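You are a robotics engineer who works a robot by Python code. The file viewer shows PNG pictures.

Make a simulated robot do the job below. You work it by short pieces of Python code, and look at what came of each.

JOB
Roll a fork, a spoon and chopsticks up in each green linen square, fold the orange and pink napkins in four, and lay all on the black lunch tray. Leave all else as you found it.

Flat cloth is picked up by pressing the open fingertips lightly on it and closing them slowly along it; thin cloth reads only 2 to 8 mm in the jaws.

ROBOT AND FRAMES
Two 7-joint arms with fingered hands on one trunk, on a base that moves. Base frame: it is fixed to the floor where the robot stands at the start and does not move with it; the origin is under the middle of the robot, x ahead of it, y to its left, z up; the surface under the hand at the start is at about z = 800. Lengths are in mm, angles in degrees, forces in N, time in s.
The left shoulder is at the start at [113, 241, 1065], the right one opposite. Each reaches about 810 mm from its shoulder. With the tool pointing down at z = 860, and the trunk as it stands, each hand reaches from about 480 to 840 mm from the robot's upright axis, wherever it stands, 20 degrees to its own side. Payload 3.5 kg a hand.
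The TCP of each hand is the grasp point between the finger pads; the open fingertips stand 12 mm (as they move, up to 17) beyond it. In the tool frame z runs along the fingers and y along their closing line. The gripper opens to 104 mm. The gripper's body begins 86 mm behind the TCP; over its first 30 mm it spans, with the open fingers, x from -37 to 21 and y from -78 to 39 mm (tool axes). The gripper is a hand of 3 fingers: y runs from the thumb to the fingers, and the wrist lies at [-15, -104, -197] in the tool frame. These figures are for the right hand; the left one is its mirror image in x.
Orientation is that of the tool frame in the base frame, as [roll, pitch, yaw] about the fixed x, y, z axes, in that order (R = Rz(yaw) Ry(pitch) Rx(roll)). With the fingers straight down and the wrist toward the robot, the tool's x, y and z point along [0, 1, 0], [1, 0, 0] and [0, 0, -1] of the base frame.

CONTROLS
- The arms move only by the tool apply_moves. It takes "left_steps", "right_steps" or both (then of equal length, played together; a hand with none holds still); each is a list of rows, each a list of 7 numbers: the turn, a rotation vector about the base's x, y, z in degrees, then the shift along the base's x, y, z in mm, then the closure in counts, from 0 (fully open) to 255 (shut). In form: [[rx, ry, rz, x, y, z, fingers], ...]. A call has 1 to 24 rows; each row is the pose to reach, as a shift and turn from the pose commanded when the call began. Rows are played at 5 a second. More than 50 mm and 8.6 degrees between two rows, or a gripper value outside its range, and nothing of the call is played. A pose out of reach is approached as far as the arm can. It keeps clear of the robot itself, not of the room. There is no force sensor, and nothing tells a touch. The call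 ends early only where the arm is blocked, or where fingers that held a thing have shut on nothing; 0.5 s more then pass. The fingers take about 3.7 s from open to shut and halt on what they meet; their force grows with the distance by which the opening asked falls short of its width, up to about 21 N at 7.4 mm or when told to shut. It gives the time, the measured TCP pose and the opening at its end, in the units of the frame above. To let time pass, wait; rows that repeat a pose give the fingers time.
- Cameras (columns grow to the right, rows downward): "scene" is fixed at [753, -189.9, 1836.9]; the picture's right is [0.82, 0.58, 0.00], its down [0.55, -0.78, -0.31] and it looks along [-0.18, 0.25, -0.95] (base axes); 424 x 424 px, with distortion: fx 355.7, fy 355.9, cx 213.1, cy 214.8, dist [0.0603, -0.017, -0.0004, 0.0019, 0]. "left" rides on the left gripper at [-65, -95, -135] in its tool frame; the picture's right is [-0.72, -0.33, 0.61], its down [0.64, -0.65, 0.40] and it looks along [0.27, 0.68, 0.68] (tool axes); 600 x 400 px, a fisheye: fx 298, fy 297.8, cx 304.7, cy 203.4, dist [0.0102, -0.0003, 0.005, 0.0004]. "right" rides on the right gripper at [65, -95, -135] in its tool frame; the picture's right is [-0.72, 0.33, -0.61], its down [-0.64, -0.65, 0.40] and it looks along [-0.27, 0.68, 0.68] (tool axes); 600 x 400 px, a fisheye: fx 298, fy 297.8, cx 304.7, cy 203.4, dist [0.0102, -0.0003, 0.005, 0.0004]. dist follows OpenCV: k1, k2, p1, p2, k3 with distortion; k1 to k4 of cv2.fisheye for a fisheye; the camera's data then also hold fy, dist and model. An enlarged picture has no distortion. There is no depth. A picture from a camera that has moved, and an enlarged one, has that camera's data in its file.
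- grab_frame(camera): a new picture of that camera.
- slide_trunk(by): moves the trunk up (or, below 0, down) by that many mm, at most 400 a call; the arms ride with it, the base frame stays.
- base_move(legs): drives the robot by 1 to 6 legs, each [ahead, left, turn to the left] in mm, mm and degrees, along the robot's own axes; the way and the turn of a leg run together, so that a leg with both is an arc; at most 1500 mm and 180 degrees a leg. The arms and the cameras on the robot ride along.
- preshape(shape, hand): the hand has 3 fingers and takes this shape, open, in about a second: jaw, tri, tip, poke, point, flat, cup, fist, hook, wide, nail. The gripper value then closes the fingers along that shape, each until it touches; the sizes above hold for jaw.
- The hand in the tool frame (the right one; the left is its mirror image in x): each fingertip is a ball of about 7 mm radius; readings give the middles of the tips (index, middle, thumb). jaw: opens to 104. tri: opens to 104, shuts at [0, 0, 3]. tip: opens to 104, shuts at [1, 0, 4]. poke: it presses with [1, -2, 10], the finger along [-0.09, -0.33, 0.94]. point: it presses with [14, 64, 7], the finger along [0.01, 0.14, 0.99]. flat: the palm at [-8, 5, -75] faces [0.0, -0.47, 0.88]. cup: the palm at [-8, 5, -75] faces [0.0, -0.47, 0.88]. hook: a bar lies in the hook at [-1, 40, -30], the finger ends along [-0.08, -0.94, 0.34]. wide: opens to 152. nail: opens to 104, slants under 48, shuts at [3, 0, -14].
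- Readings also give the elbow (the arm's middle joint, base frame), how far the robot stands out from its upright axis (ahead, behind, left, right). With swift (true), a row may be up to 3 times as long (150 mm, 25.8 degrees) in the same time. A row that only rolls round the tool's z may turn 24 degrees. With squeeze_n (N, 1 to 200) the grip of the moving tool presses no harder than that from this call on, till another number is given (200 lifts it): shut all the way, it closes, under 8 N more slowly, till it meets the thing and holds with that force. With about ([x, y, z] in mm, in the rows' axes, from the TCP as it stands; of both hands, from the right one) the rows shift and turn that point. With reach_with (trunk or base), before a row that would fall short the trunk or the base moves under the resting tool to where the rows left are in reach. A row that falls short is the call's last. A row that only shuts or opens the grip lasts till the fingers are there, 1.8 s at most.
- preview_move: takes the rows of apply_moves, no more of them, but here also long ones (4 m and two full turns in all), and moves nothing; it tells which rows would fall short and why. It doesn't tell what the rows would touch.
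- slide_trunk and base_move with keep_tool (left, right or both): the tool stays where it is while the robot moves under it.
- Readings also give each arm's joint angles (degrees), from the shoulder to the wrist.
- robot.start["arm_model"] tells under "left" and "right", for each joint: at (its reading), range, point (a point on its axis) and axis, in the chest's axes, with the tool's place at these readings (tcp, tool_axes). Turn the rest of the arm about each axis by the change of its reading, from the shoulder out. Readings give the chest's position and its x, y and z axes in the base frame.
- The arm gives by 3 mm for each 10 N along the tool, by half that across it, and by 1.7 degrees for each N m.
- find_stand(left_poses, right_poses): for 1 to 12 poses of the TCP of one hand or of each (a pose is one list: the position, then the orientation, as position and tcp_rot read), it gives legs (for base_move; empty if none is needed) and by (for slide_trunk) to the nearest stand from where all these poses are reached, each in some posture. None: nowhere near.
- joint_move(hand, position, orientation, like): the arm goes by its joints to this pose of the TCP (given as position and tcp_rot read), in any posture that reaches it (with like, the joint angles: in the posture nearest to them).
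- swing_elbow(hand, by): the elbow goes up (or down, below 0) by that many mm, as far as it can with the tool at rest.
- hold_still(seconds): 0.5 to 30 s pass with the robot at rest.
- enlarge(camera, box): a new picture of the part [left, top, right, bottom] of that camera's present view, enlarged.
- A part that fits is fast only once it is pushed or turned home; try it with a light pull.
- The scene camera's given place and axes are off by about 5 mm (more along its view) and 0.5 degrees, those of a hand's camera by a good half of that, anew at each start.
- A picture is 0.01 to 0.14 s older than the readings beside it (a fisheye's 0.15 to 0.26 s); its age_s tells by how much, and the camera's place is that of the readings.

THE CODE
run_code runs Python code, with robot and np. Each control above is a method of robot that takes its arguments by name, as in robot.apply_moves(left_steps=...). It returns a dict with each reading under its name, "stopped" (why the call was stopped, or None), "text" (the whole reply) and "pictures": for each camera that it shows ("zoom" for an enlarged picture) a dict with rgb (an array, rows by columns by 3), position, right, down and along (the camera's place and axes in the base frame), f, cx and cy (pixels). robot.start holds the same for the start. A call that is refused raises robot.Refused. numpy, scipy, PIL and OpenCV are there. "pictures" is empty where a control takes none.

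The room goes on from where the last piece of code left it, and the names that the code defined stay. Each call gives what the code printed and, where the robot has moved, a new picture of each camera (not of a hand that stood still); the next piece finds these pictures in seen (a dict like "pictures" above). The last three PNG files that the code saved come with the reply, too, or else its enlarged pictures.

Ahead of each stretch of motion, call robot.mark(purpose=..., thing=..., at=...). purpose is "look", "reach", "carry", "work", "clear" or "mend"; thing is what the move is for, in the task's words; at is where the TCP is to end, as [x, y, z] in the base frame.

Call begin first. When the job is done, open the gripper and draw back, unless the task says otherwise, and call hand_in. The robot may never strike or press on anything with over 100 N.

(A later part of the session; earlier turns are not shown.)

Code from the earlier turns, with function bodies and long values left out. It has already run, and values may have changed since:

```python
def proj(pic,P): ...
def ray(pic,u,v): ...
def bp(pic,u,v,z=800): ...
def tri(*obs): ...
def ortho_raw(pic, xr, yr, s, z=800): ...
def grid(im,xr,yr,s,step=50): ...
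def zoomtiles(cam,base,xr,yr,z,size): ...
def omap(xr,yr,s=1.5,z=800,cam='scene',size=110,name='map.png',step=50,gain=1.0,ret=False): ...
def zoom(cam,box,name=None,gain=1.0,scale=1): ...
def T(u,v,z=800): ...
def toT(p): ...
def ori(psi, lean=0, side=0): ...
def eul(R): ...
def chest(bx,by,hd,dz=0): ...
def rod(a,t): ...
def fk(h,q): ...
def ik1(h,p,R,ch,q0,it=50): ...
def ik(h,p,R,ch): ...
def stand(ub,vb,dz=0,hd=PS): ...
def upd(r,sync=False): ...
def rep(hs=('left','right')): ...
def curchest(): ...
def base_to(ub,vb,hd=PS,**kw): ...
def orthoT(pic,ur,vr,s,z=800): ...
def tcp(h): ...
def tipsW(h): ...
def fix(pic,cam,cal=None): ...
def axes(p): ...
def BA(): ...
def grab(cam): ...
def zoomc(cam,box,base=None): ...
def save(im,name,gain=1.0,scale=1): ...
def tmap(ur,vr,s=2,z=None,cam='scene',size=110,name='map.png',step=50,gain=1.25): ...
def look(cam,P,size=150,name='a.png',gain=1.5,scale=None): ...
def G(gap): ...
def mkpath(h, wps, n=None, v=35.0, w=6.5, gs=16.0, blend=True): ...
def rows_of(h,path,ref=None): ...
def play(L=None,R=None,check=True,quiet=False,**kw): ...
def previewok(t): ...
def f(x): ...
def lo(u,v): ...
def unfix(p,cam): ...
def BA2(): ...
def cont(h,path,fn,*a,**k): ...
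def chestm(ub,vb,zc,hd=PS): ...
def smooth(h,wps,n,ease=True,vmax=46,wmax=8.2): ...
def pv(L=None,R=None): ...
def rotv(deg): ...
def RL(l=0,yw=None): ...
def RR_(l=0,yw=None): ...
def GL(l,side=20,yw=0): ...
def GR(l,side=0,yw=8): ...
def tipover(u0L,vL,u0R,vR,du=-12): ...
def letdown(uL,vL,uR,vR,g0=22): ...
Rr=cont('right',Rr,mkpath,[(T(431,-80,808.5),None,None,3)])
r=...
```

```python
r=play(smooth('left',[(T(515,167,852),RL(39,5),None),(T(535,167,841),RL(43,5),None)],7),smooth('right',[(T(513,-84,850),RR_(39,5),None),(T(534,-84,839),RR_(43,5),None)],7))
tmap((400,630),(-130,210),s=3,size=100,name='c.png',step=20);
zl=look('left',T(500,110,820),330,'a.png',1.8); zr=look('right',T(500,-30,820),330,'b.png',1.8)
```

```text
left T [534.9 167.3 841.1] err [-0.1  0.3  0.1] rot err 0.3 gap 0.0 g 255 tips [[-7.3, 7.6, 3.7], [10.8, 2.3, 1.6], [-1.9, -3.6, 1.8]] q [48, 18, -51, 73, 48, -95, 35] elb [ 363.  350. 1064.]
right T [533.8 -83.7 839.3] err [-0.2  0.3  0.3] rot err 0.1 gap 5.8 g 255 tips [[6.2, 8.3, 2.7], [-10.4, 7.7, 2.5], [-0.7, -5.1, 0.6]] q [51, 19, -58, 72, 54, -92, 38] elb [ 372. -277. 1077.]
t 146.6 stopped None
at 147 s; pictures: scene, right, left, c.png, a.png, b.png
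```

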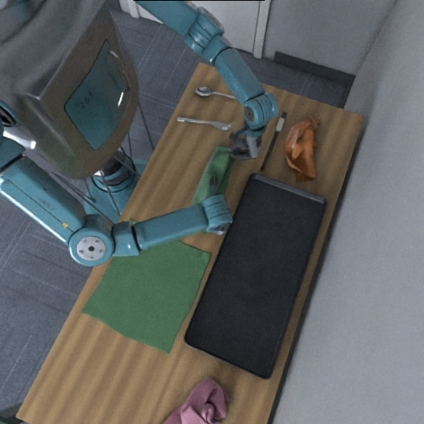

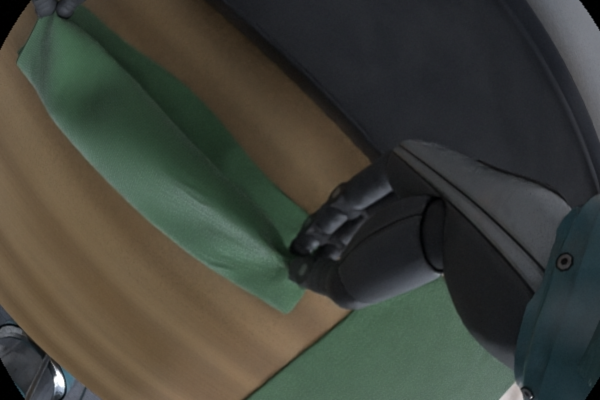

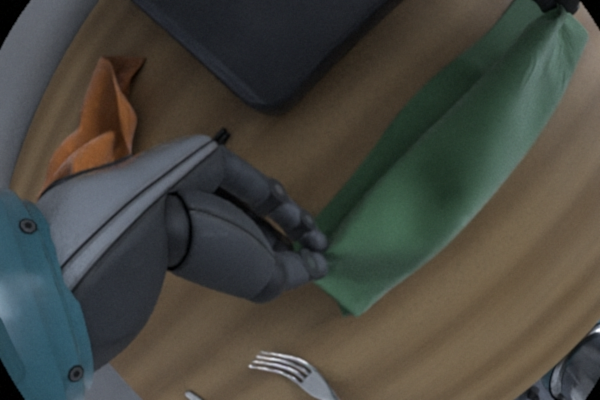

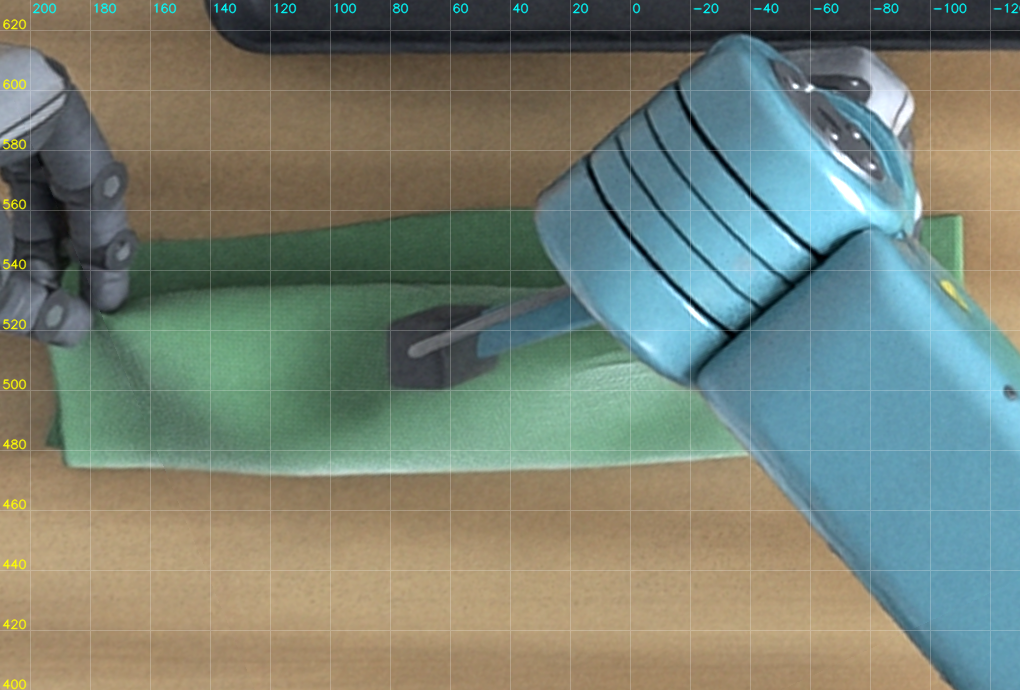

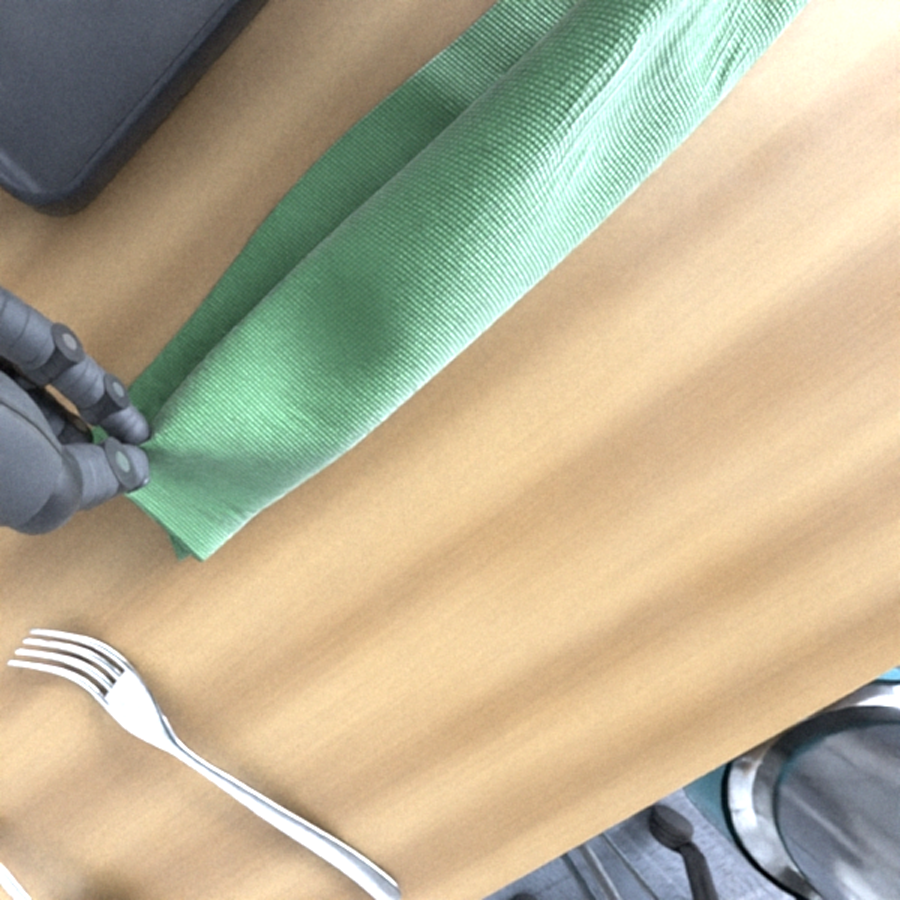

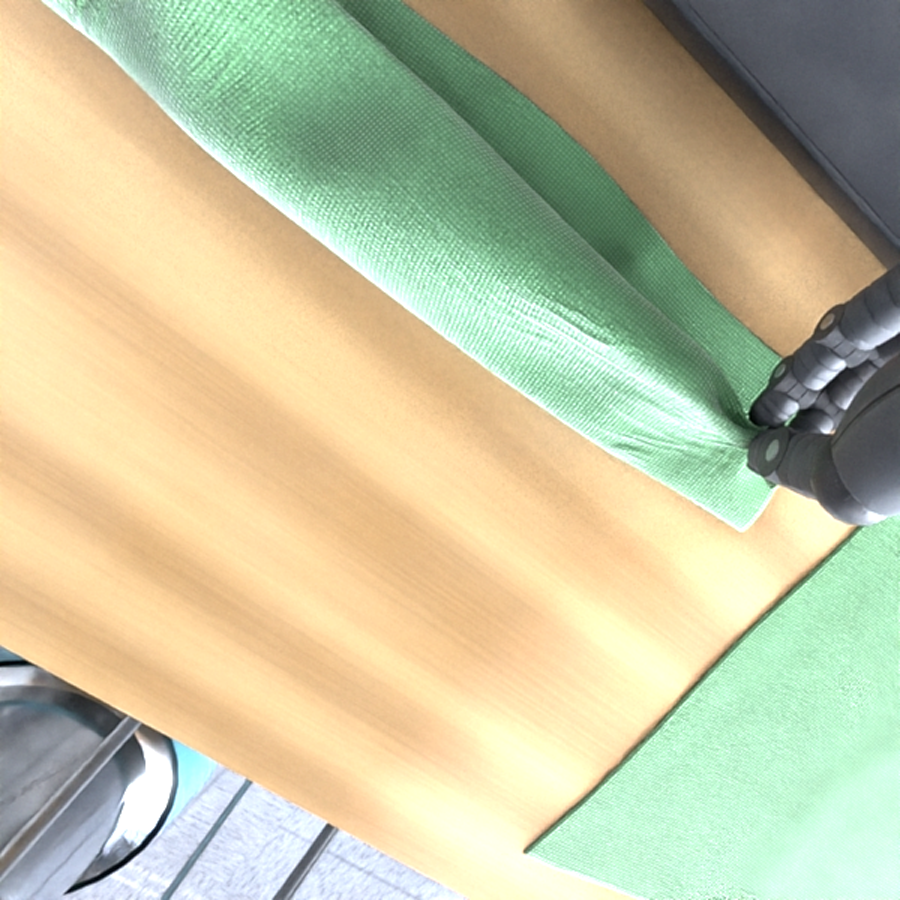

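```python
r=play(mkpath('left',[(T(537,166,826),RL(36,5),None,3),(T(538,166,828),RL(33,5),G(20),4)]),mkpath('right',[(T(537,-84,825),RR_(36,5),None,3),(T(538,-84,827),RR_(33,5),G(20),4)]),quiet=True)
robot.mark(purpose='reach',thing='rolled edge of the green linen',at=T(492,166,808).tolist())
L=smooth('left',[(T(538,168,850),RL(24,6),G(30)),(T(494,168,842),RL(0,8),G(38))],8)
Rr=smooth('right',[(T(538,-86,850),RR_(24,6),G(30)),(T(497,-84,842),RR_(0,8),G(38))],8)
if r: r=play(L,Rr)
tmap((430,630),(-130,210),s=3,size=100,name='c.png',step=20);
zl=look('left',T(500,110,815),330,'a.png',1.8); zr=look('right',T(500,-30,815),330,'b.png',1.8)
```

```text
left T [493.6 168.3 842.3] err [-0.4  0.3  0.3] rot err 0.2 gap 37.1 g 162 tips [[-6.3, 25.8, 4.0], [11.3, 26.3, 3.7], [0.1, -26.3, 2.6]] q [25, 36, -58, 119, 5, -75, 58] elb [ 252.  440. 1032.]
right T [496.9 -84.2 841.8] err [-0.1 -0.2 -0.2] rot err 0.1 gap 37.1 g 162 tips [[6.0, 26.5, 4.0], [-11.5, 25.9, 4.0], [-0.2, -27.1, 2.9]] q [31, 38, -66, 118, 7, -75, 63] elb [ 273. -365. 1047.]
t 150.7 stopped None
at 151 s; pictures: scene, right, left, c.png, a.png, b.png
```

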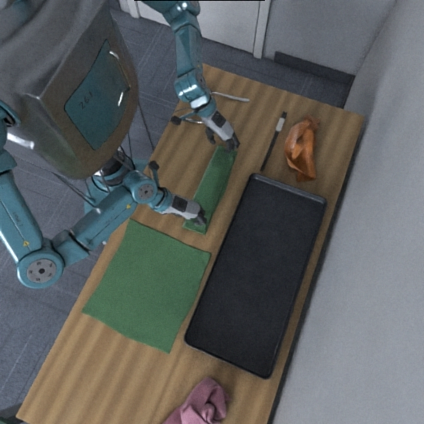

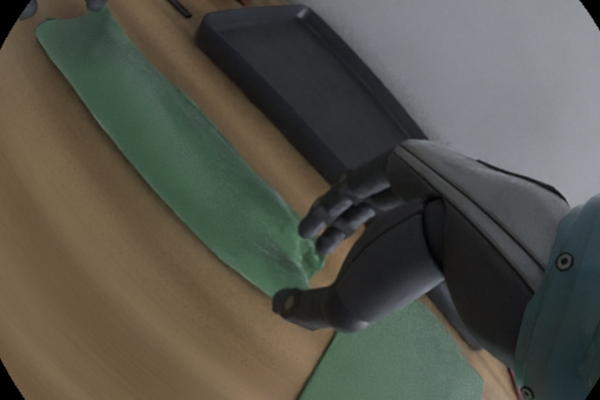

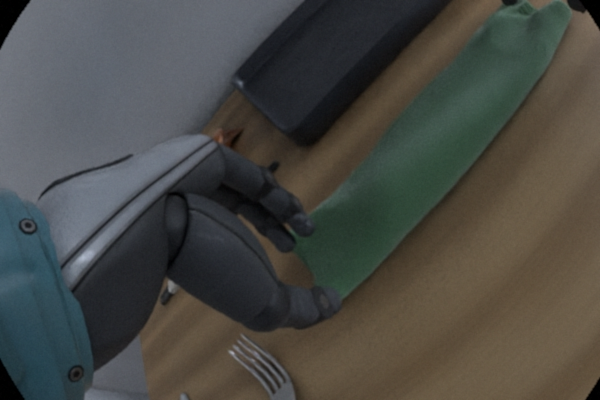

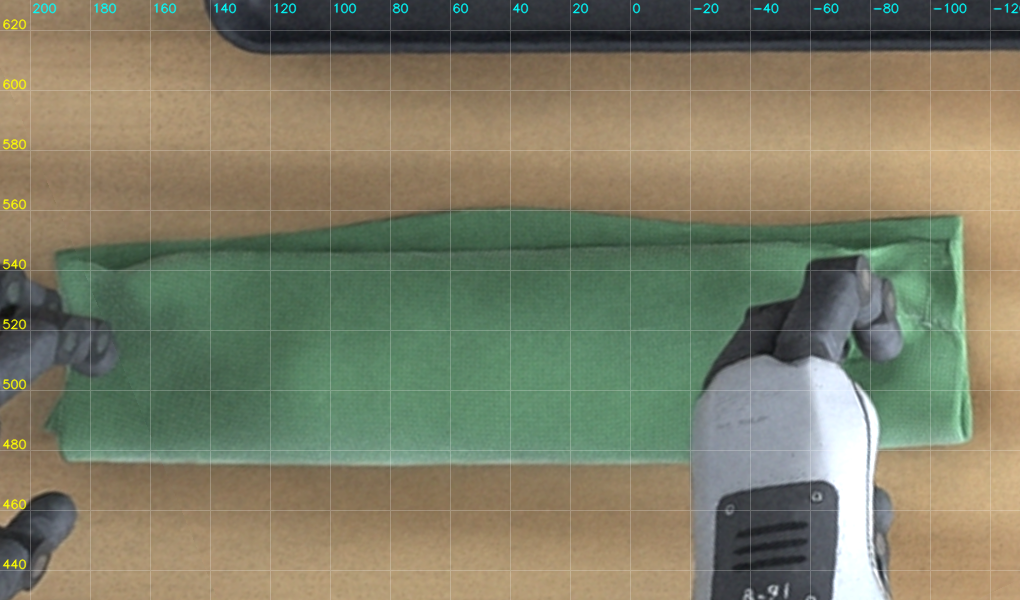

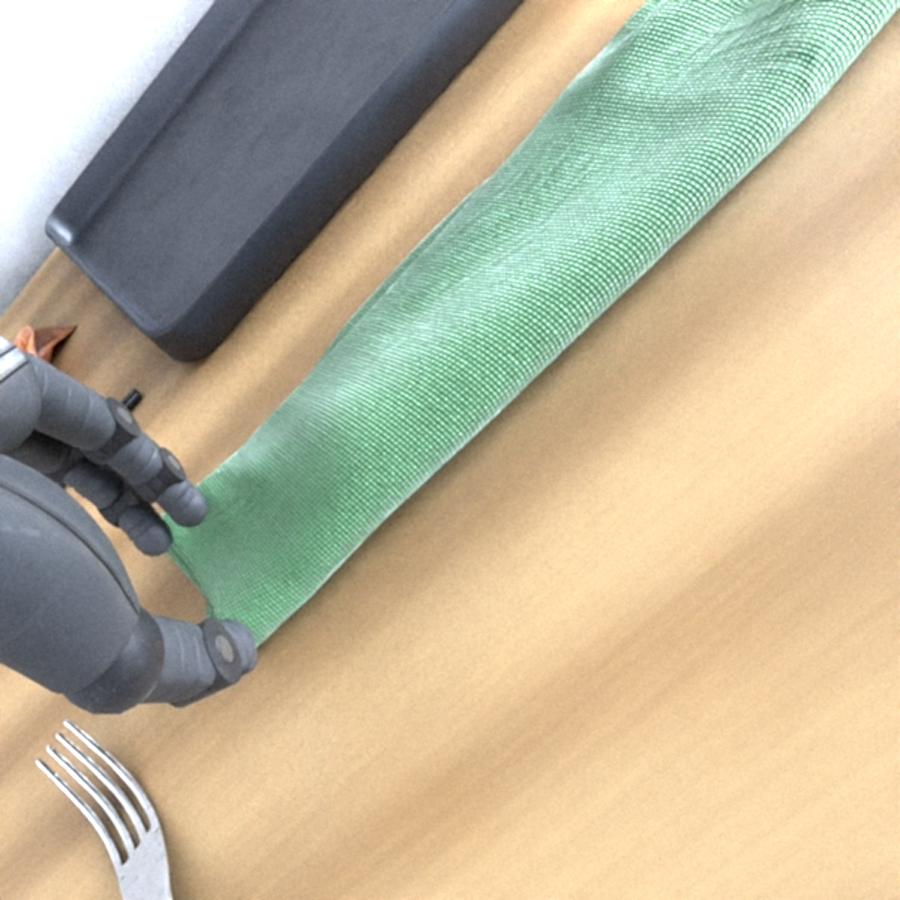

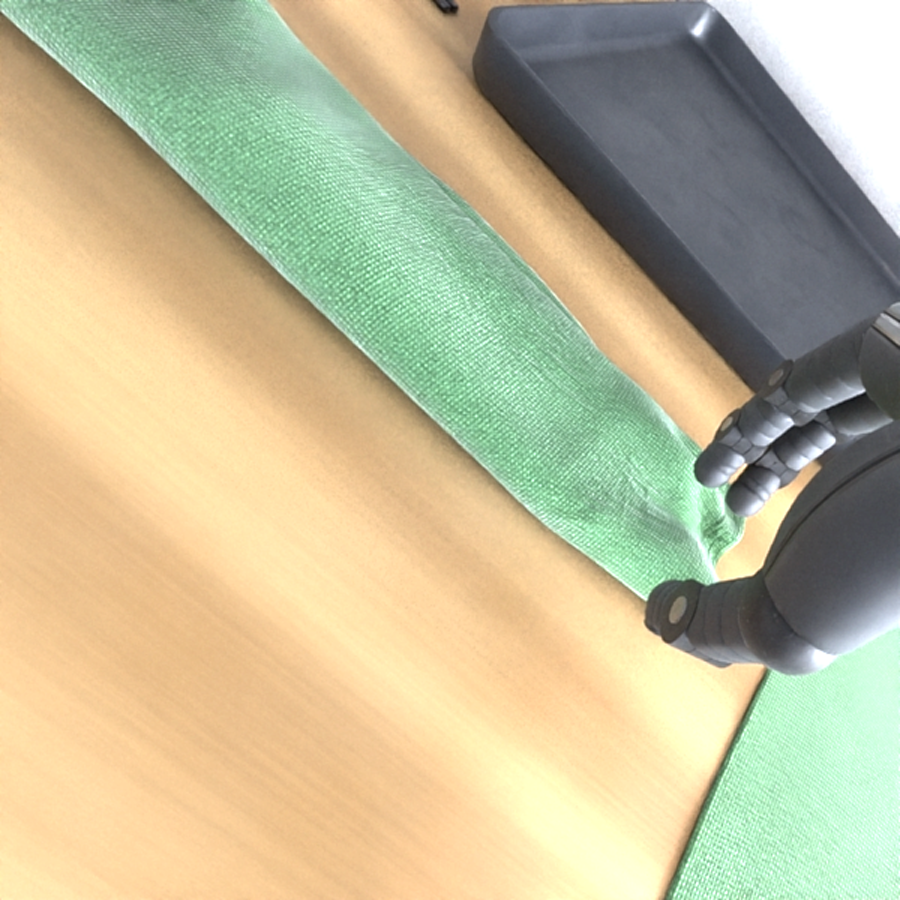

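```python
robot.mark(purpose='work',thing='cutlery bundle in the green linen',at=T(484,104,814).tolist())
L=smooth('left',[(T(510,112,842),GL(-4),G(80)),(T(512,106,828),GL(-4),G(82)),(T(512,106,816),GL(-4.5),G(82))],10)
Rr=smooth('right',[(T(511,-20,840),GR(-2,0,12),G(80)),(T(512,-14,828),GR(-2,0,12),G(82)),(T(512,-14,813.3),GR(-2,0,12),G(82))],10)
r=play(L,Rr)
L=mkpath('left',[(T(494,106,814.5),GL(-7),G(44),9)])
Rr=mkpath('right',[(T(492,-14,812.3),GR(-3.5,0,12),G(40),9)])
if r: r=play(L,Rr,squeeze_n=8)
zl=look('left',tcp('left')[0]+T(0,-40,0),330,'a.png',1.8); zr=look('right',tcp('right')[0]+T(0,30,0),330,'b.png',1.8)
tmap((430,630),(-130,210),s=3,size=100,name='c.png',step=20);
```

```text
left T [511.8 106.  816. ] err [-0.2 -0.  -0. ] rot err 0.3 gap 82.4 g 54 tips [[-6.5, 46.5, 4.7], [11.8, 47.9, 3.2], [-0.9, -49.1, 3.1]] q [18, 30, -54, 109, -1, -55, 71] elb [ 226.  411. 1006.]
right T [511.8 -13.9 813.5] err [-0.2  0.1  0.2] rot err 0.3 gap 84.6 g 54 tips [[6.1, 48.2, 3.5], [-10.7, 47.9, 4.4], [-1.2, -48.8, 3.6]] q [33, 26, -70, 106, 1, -71, 62] elb [ 292. -306. 1024.]
t 153.1 stopped None
left T [493.7 106.6 814.9] err [-0.3  0.6  0.4] rot err 0.2 gap 37.1 g 147 tips [[-6.3, 23.1, 3.1], [10.7, 26.3, 4.1], [-0.8, -23.2, 1.6]] q [13, 31, -54, 112, -7, -54, 73] elb [ 205.  414. 1002.]
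right T [492.  -14.4 812.2] err [ 0.  -0.4 -0.1] rot err 0.1 gap 36.4 g 157 tips [[6.6, 23.5, 3.0], [-11.6, 23.3, 2.8], [1.7, -21.1, 1.6]] q [30, 27, -72, 109, -4, -73, 64] elb [ 279. -311. 1018.]
t 155.4 stopped None
at 156 s; pictures: scene, right, left, a.png, b.png, c.png
```

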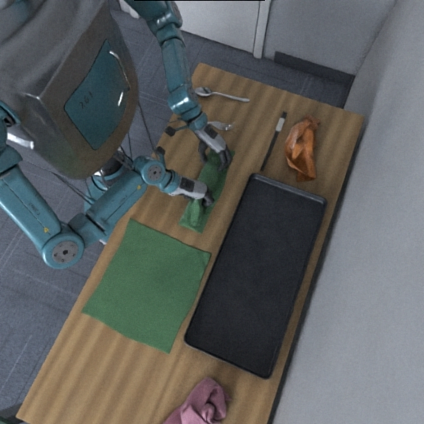

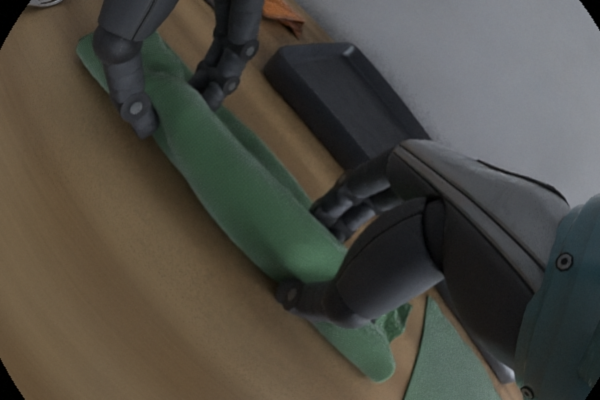

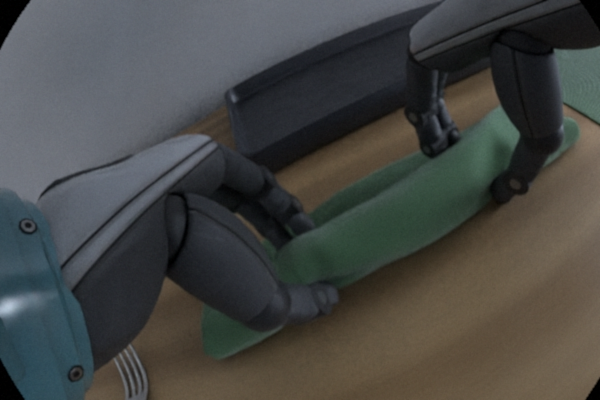

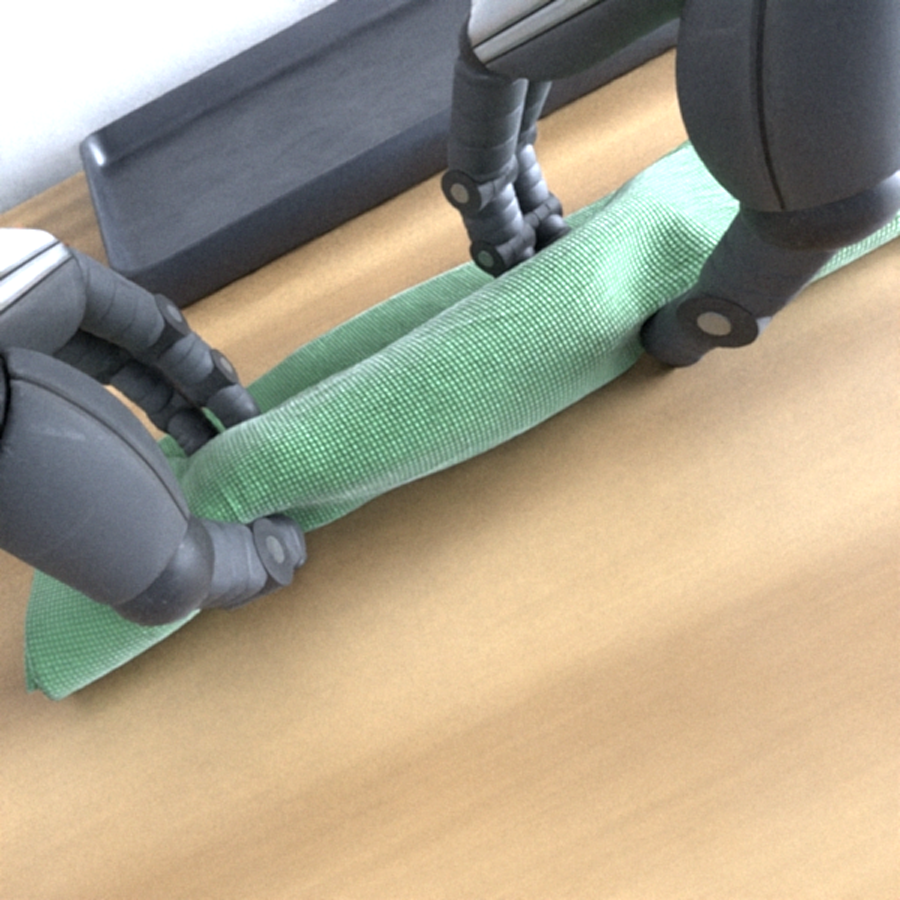

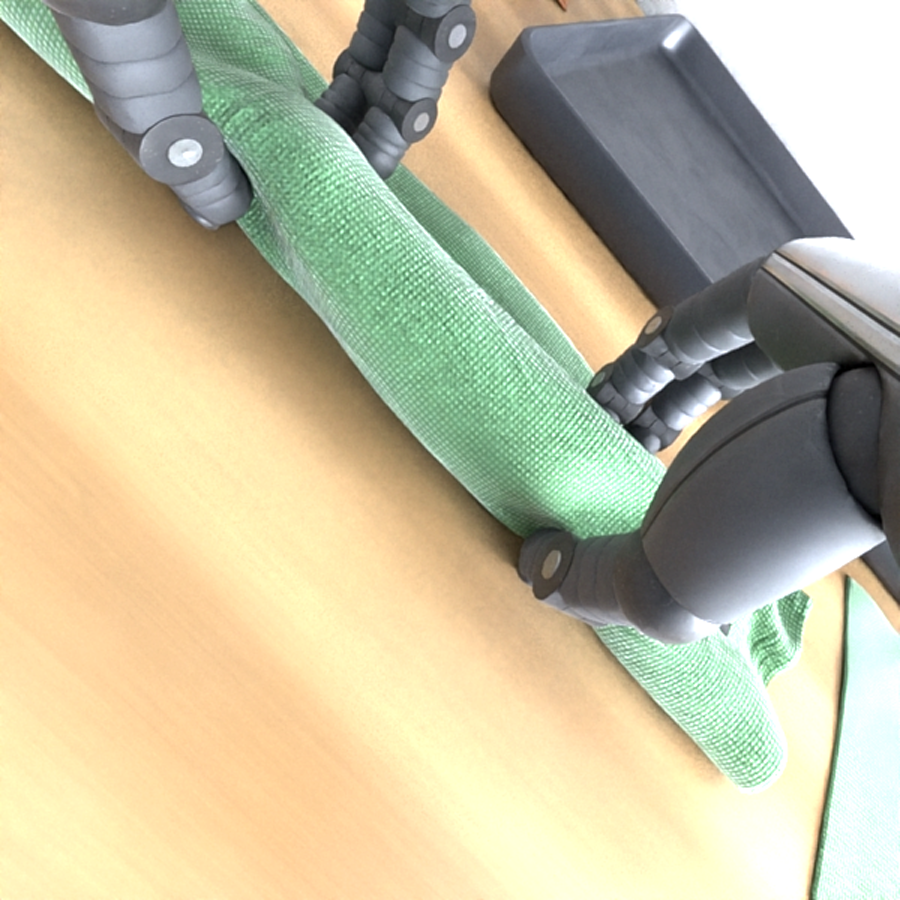

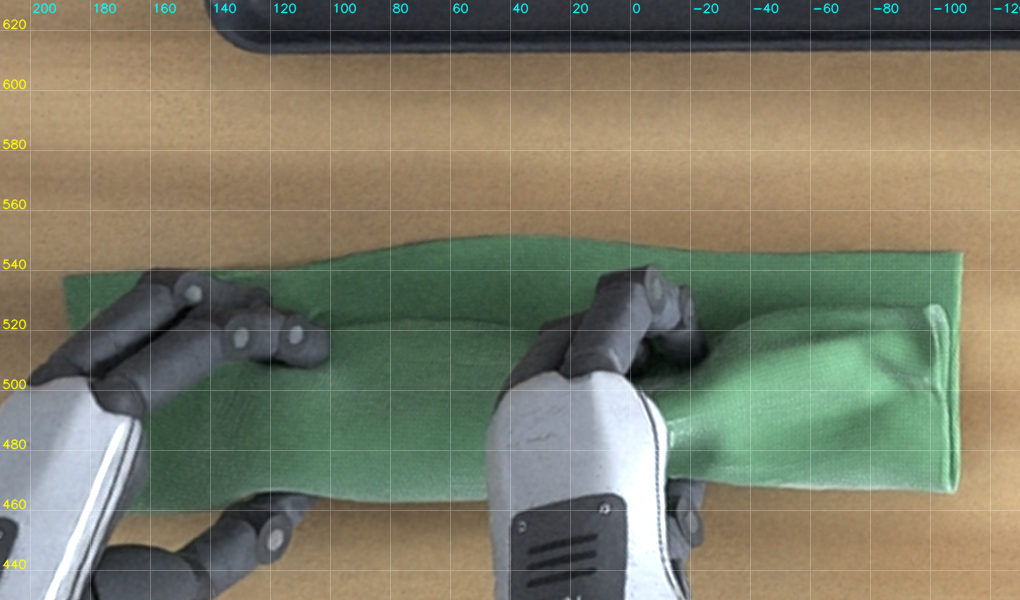

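```python
L=mkpath('left',[(T(484,106,813.8),GL(-8),G(22),5),(T(432,106,814.5),None,None,6)])
Rr=mkpath('right',[(T(483,-14,812),GR(-4.5,0,12),G(20),5),(T(431,-14,812.8),None,None,6)])
r=play(L,Rr,squeeze_n=8)
tmap((380,580),(-130,210),s=3,size=100,name='a.png',step=20);
robot.mark(purpose='reach',thing='rolled edge of the green linen',at=T(432,166,808).tolist())
L=mkpath('left',[(T(438,106,818),GL(-6),G(52),6)]); Rr=mkpath('right',[(T(437,-14,816),GR(-3,0,12),G(52),6)])
L=cont('left',L,smooth,[(T(438,110,850),GL(-4),G(56)),(T(432,168,846),RL(-1,8),G(42))],8)
Rr=cont('right',Rr,smooth,[(T(437,-18,850),GR(-2,0,12),G(56)),(T(434,-84,846),RR_(-1,8),G(42))],8)
if r: r=play(L,Rr)
tmap((380,580),(-130,210),s=3,size=100,name='c.png',step=20);
zl=look('left',T(440,90,815),330,'b.png',1.8)
```

```text
left T [432.  106.2 815.2] err [-0.   0.2  0.7] rot err 0.1 gap 22.0 g 201 tips [[-5.8, 17.5, 3.6], [11.8, 16.7, 4.1], [0.2, -16.9, 3.0]] q [3, 33, -55, 120, -18, -55, 77] elb [ 158.  426. 1002.]
right T [431.8 -13.9 813.3] err [0.8 0.1 0.5] rot err 0.2 gap 20.5 g 206 tips [[5.8, 18.7, 4.2], [-10.1, 16.3, 3.3], [0.3, -16.2, 1.8]] q [24, 29, -76, 118, -13, -78, 68] elb [ 247. -322. 1008.]
t 158.6 stopped None
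left T [431.9 168.  846.3] err [-0.1  0.   0.3] rot err 0.3 gap 41.4 g 152 tips [[-5.8, 27.3, 3.3], [10.7, 27.8, 4.5], [0.0, -28.8, 3.4]] q [14, 38, -58, 130, -5, -79, 59] elb [ 205.  448. 1022.]
right T [433.7 -84.6 845.9] err [-0.3 -0.6 -0.1] rot err 0.3 gap 41.8 g 152 tips [[6.0, 27.9, 4.0], [-11.5, 28.4, 3.8], [0.6, -29.2, 2.6]] q [24, 41, -69, 129, -3, -80, 68] elb [ 238. -380. 1041.]
t 161.8 stopped None
at 162 s; pictures: scene, right, left, a.png, c.png, b.png
```

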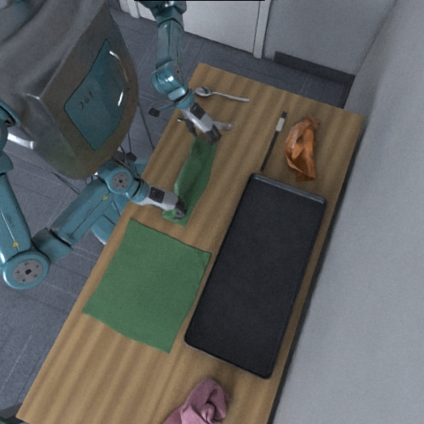

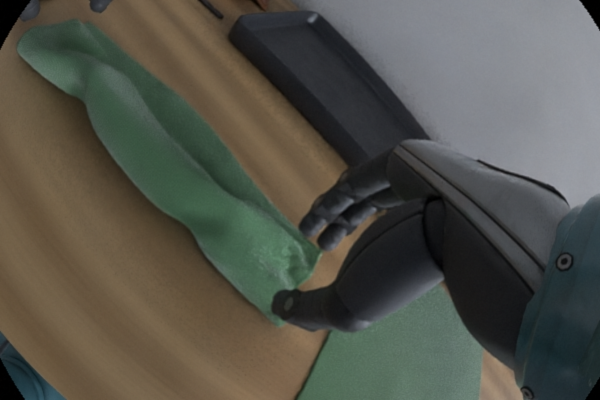

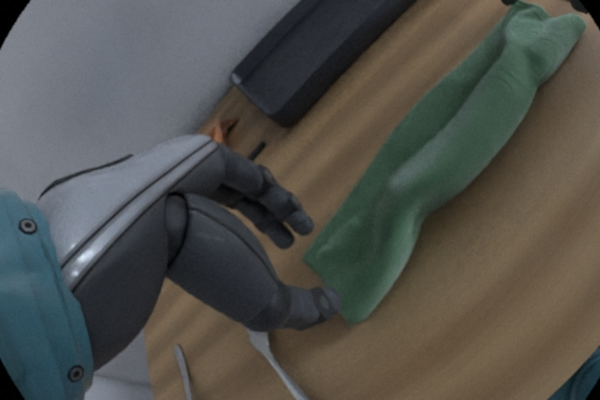

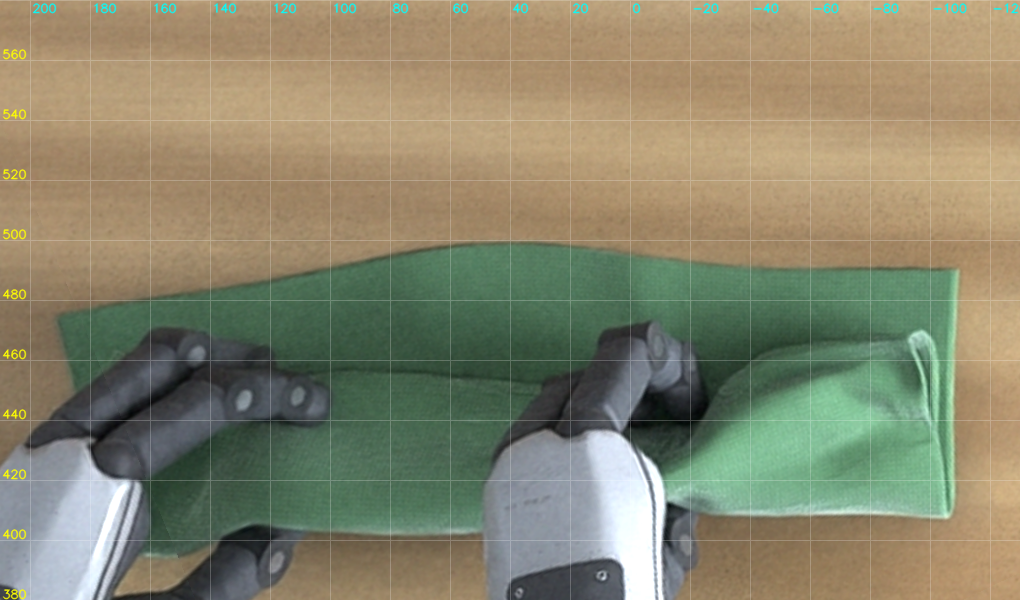

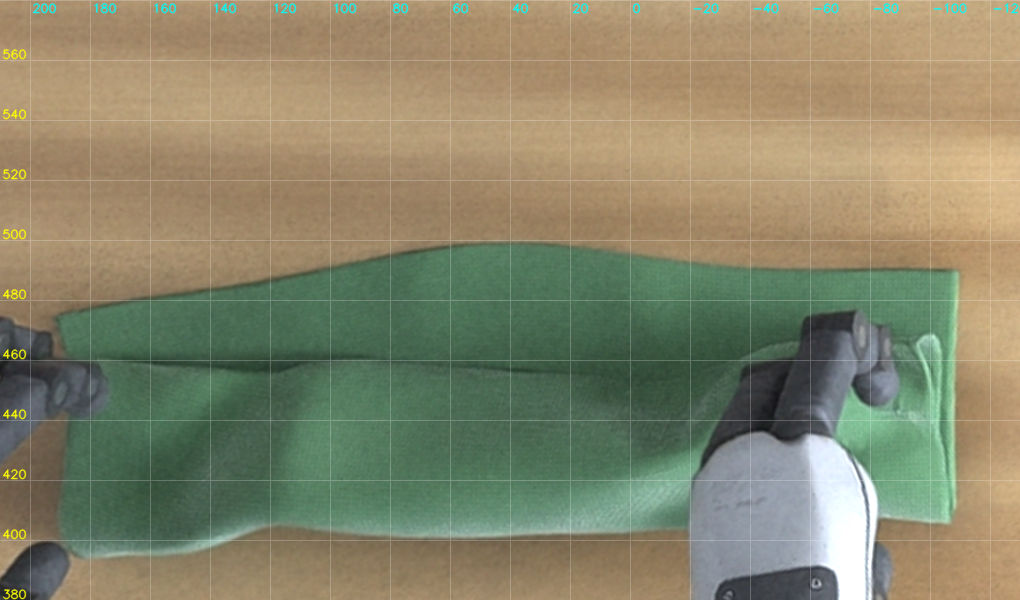

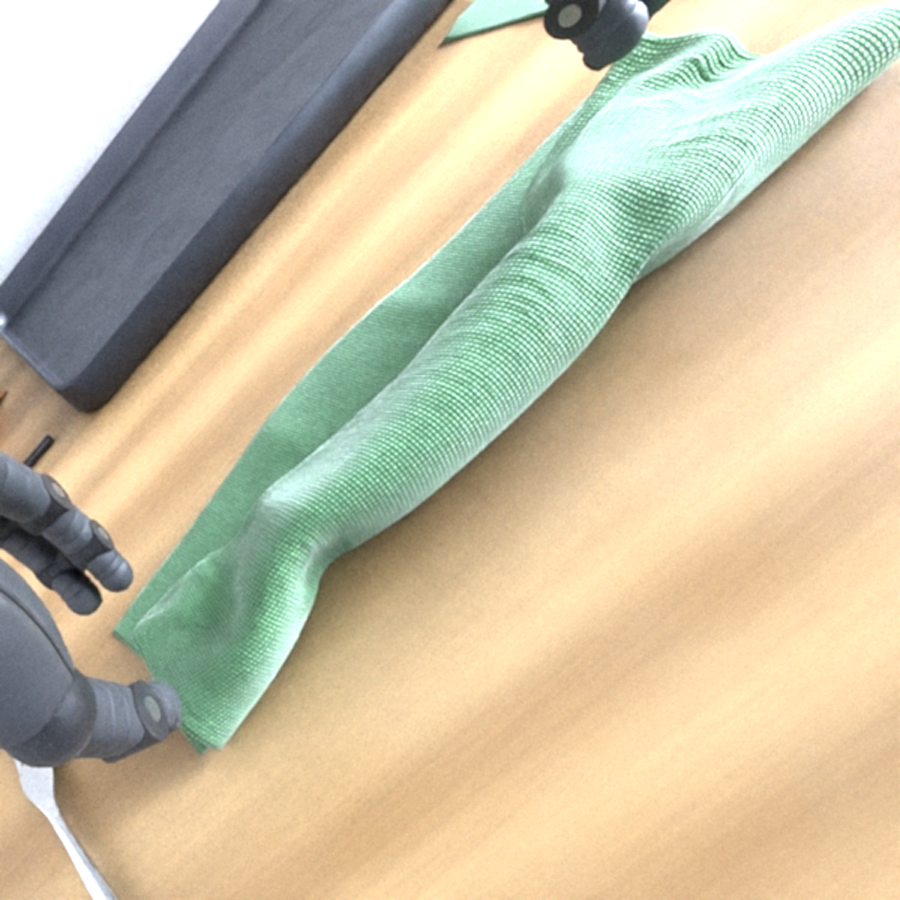

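```python
r=play(mkpath('left',[(T(412,169,825),RL(-1.5,5),G(37),3),(T(412,169,808.5),None,None,3)]),mkpath('right',[(T(424,-84,825),RR_(-1.5,6),G(37),3),(T(424,-84,808.5),None,None,3)]))
robot.mark(purpose='work',thing='rolled edge of the green linen',at=T(505,168,828).tolist())
if r: r=play(mkpath('left',[(None,None,255,11),(None,None,255,1)]),mkpath('right',[(None,None,255,11),(None,None,255,1)]),squeeze_n=18)
zl=look('left',tcp('left')[0],200,'a.png',1.8); zr=look('right',tcp('right')[0],200,'b.png',1.8)
```

```text
left T [411.7 168.2 812.7] err [-0.3 -0.8  4.2] rot err 0.2 gap 38.5 g 164 tips [[-5.6, 24.8, 3.8], [11.3, 25.9, 4.0], [0.8, -26.3, 3.6]] q [8, 37, -60, 126, -13, -76, 64] elb [ 181.  443. 1015.]
right T [424.5 -83.6 812.2] err [0.5 0.4 3.7] rot err 0.2 gap 39.2 g 164 tips [[7.1, 25.0, 3.4], [-12.2, 26.3, 4.2], [-0.2, -26.9, 3.9]] q [21, 40, -71, 124, -9, -76, 72] elb [ 227. -374. 1033.]
t 163.6 stopped None
left T [412.8 169.  811.9] err [0.8 0.  3.4] rot err 0.5 gap 10.4 g 255 tips [[-7.0, 11.8, 2.6], [10.6, 8.4, 1.7], [-1.0, -5.0, -0.1]] q [8, 37, -60, 125, -14, -75, 64] elb [ 180.  444. 1016.]
right T [424.9 -83.4 811.3] err [0.9 0.6 2.8] rot err 0.3 gap 10.4 g 255 tips [[6.2, 10.3, 3.3], [-11.3, 12.6, 2.5], [1.4, -3.6, 0.0]] q [21, 40, -71, 124, -10, -76, 72] elb [ 226. -373. 1032.]
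t 167.6 stopped None
at 168 s; pictures: scene, right, left, a.png, b.png
```

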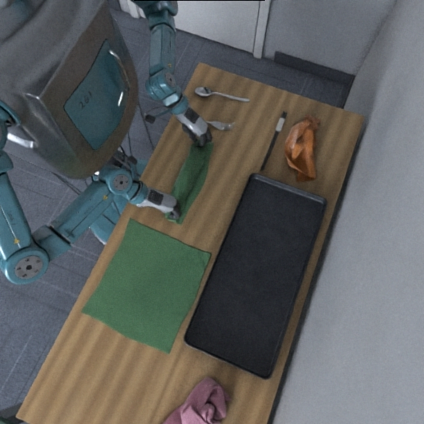

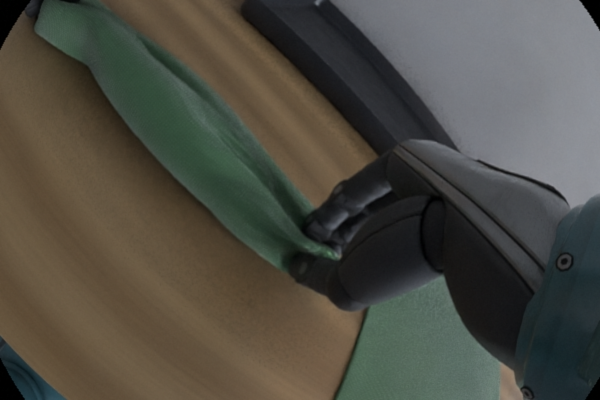

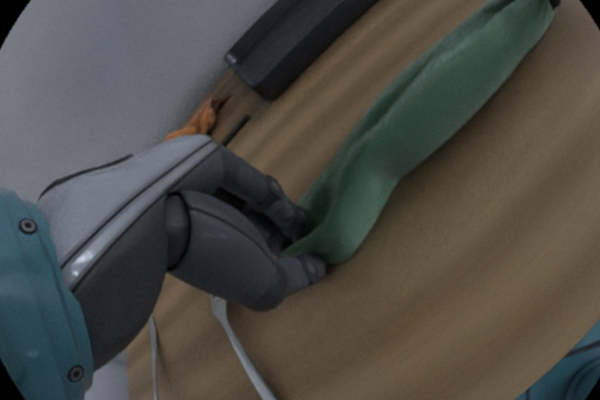

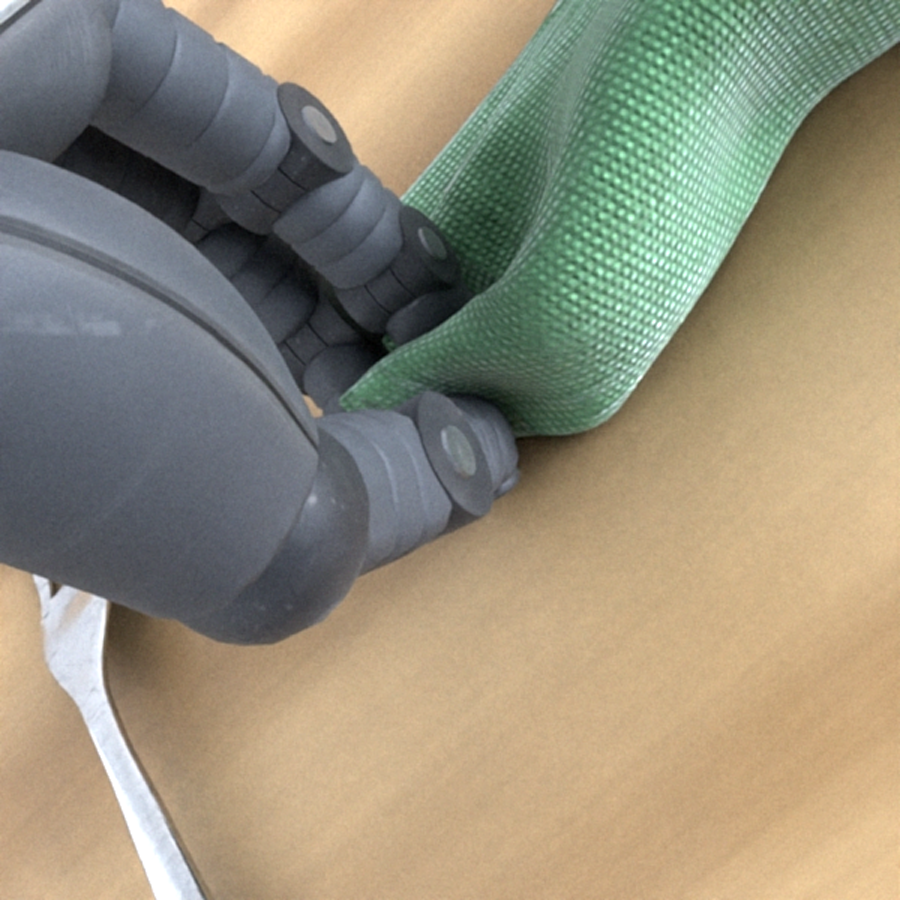

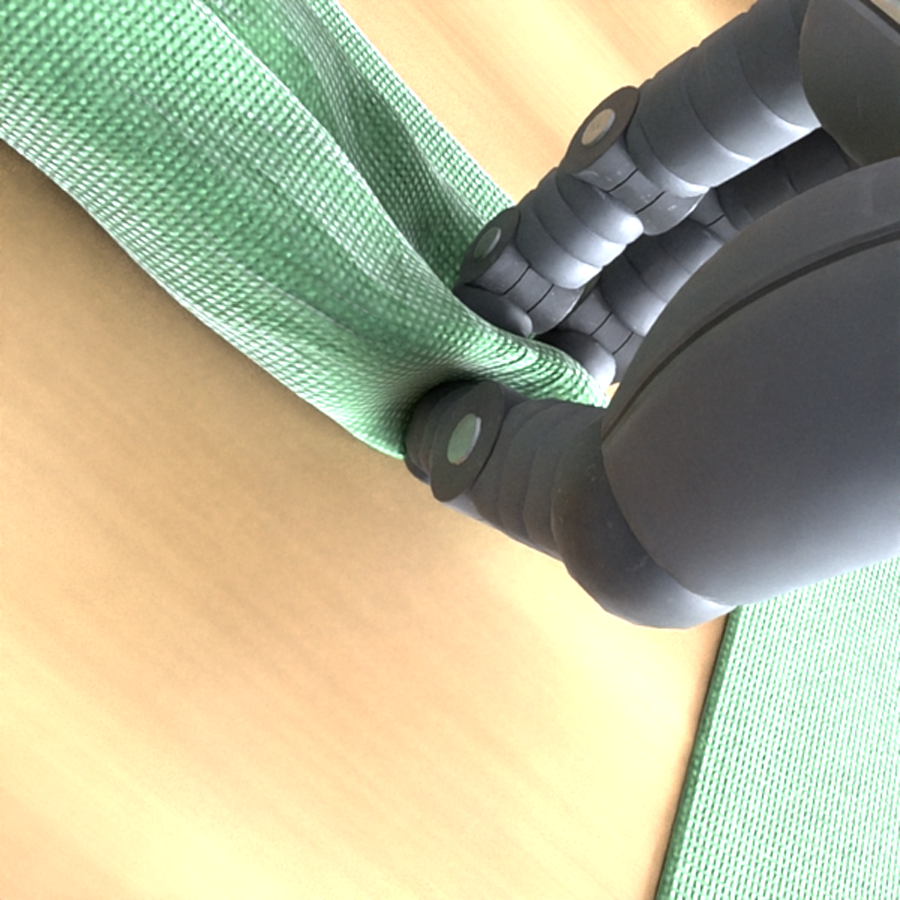

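```python
L=smooth('left',[(T(420,169,830),RL(8,5),None),(T(445,170,845),RL(24,5),None),(T(478,170,843),RL(40,5),None)],11)
Rr=smooth('right',[(T(430,-84,830),RR_(8,5),None),(T(452,-85,845),RR_(24,5),None),(T(483,-85,843),RR_(40,5),None)],11)
r=play(L,Rr)
tmap((380,580),(-130,210),s=3,size=100,name='c.png',step=20);
zl=look('left',T(470,100,815),330,'a.png',1.8); zr=look('right',T(470,-20,815),330,'b.png',1.8)
```

```text
left T [477.9 169.4 843.8] err [-0.1 -0.6  0.8] rot err 0.3 gap 6.8 g 255 tips [[-5.4, 9.3, 2.8], [9.5, 8.0, 2.1], [-0.7, -5.1, 1.2]] q [36, 23, -47, 94, 42, -100, 42] elb [ 316.  378. 1035.]
right T [482.8 -85.2 843.7] err [-0.2 -0.2  0.7] rot err 0.4 gap 8.3 g 255 tips [[4.7, 10.6, 2.5], [-10.8, 9.5, 2.8], [0.9, -3.3, -0.2]] q [44, 26, -57, 92, 50, -94, 47] elb [ 338. -313. 1060.]
t 170.4 stopped None
at 170 s; pictures: scene, right, left, c.png, a.png, b.png
```

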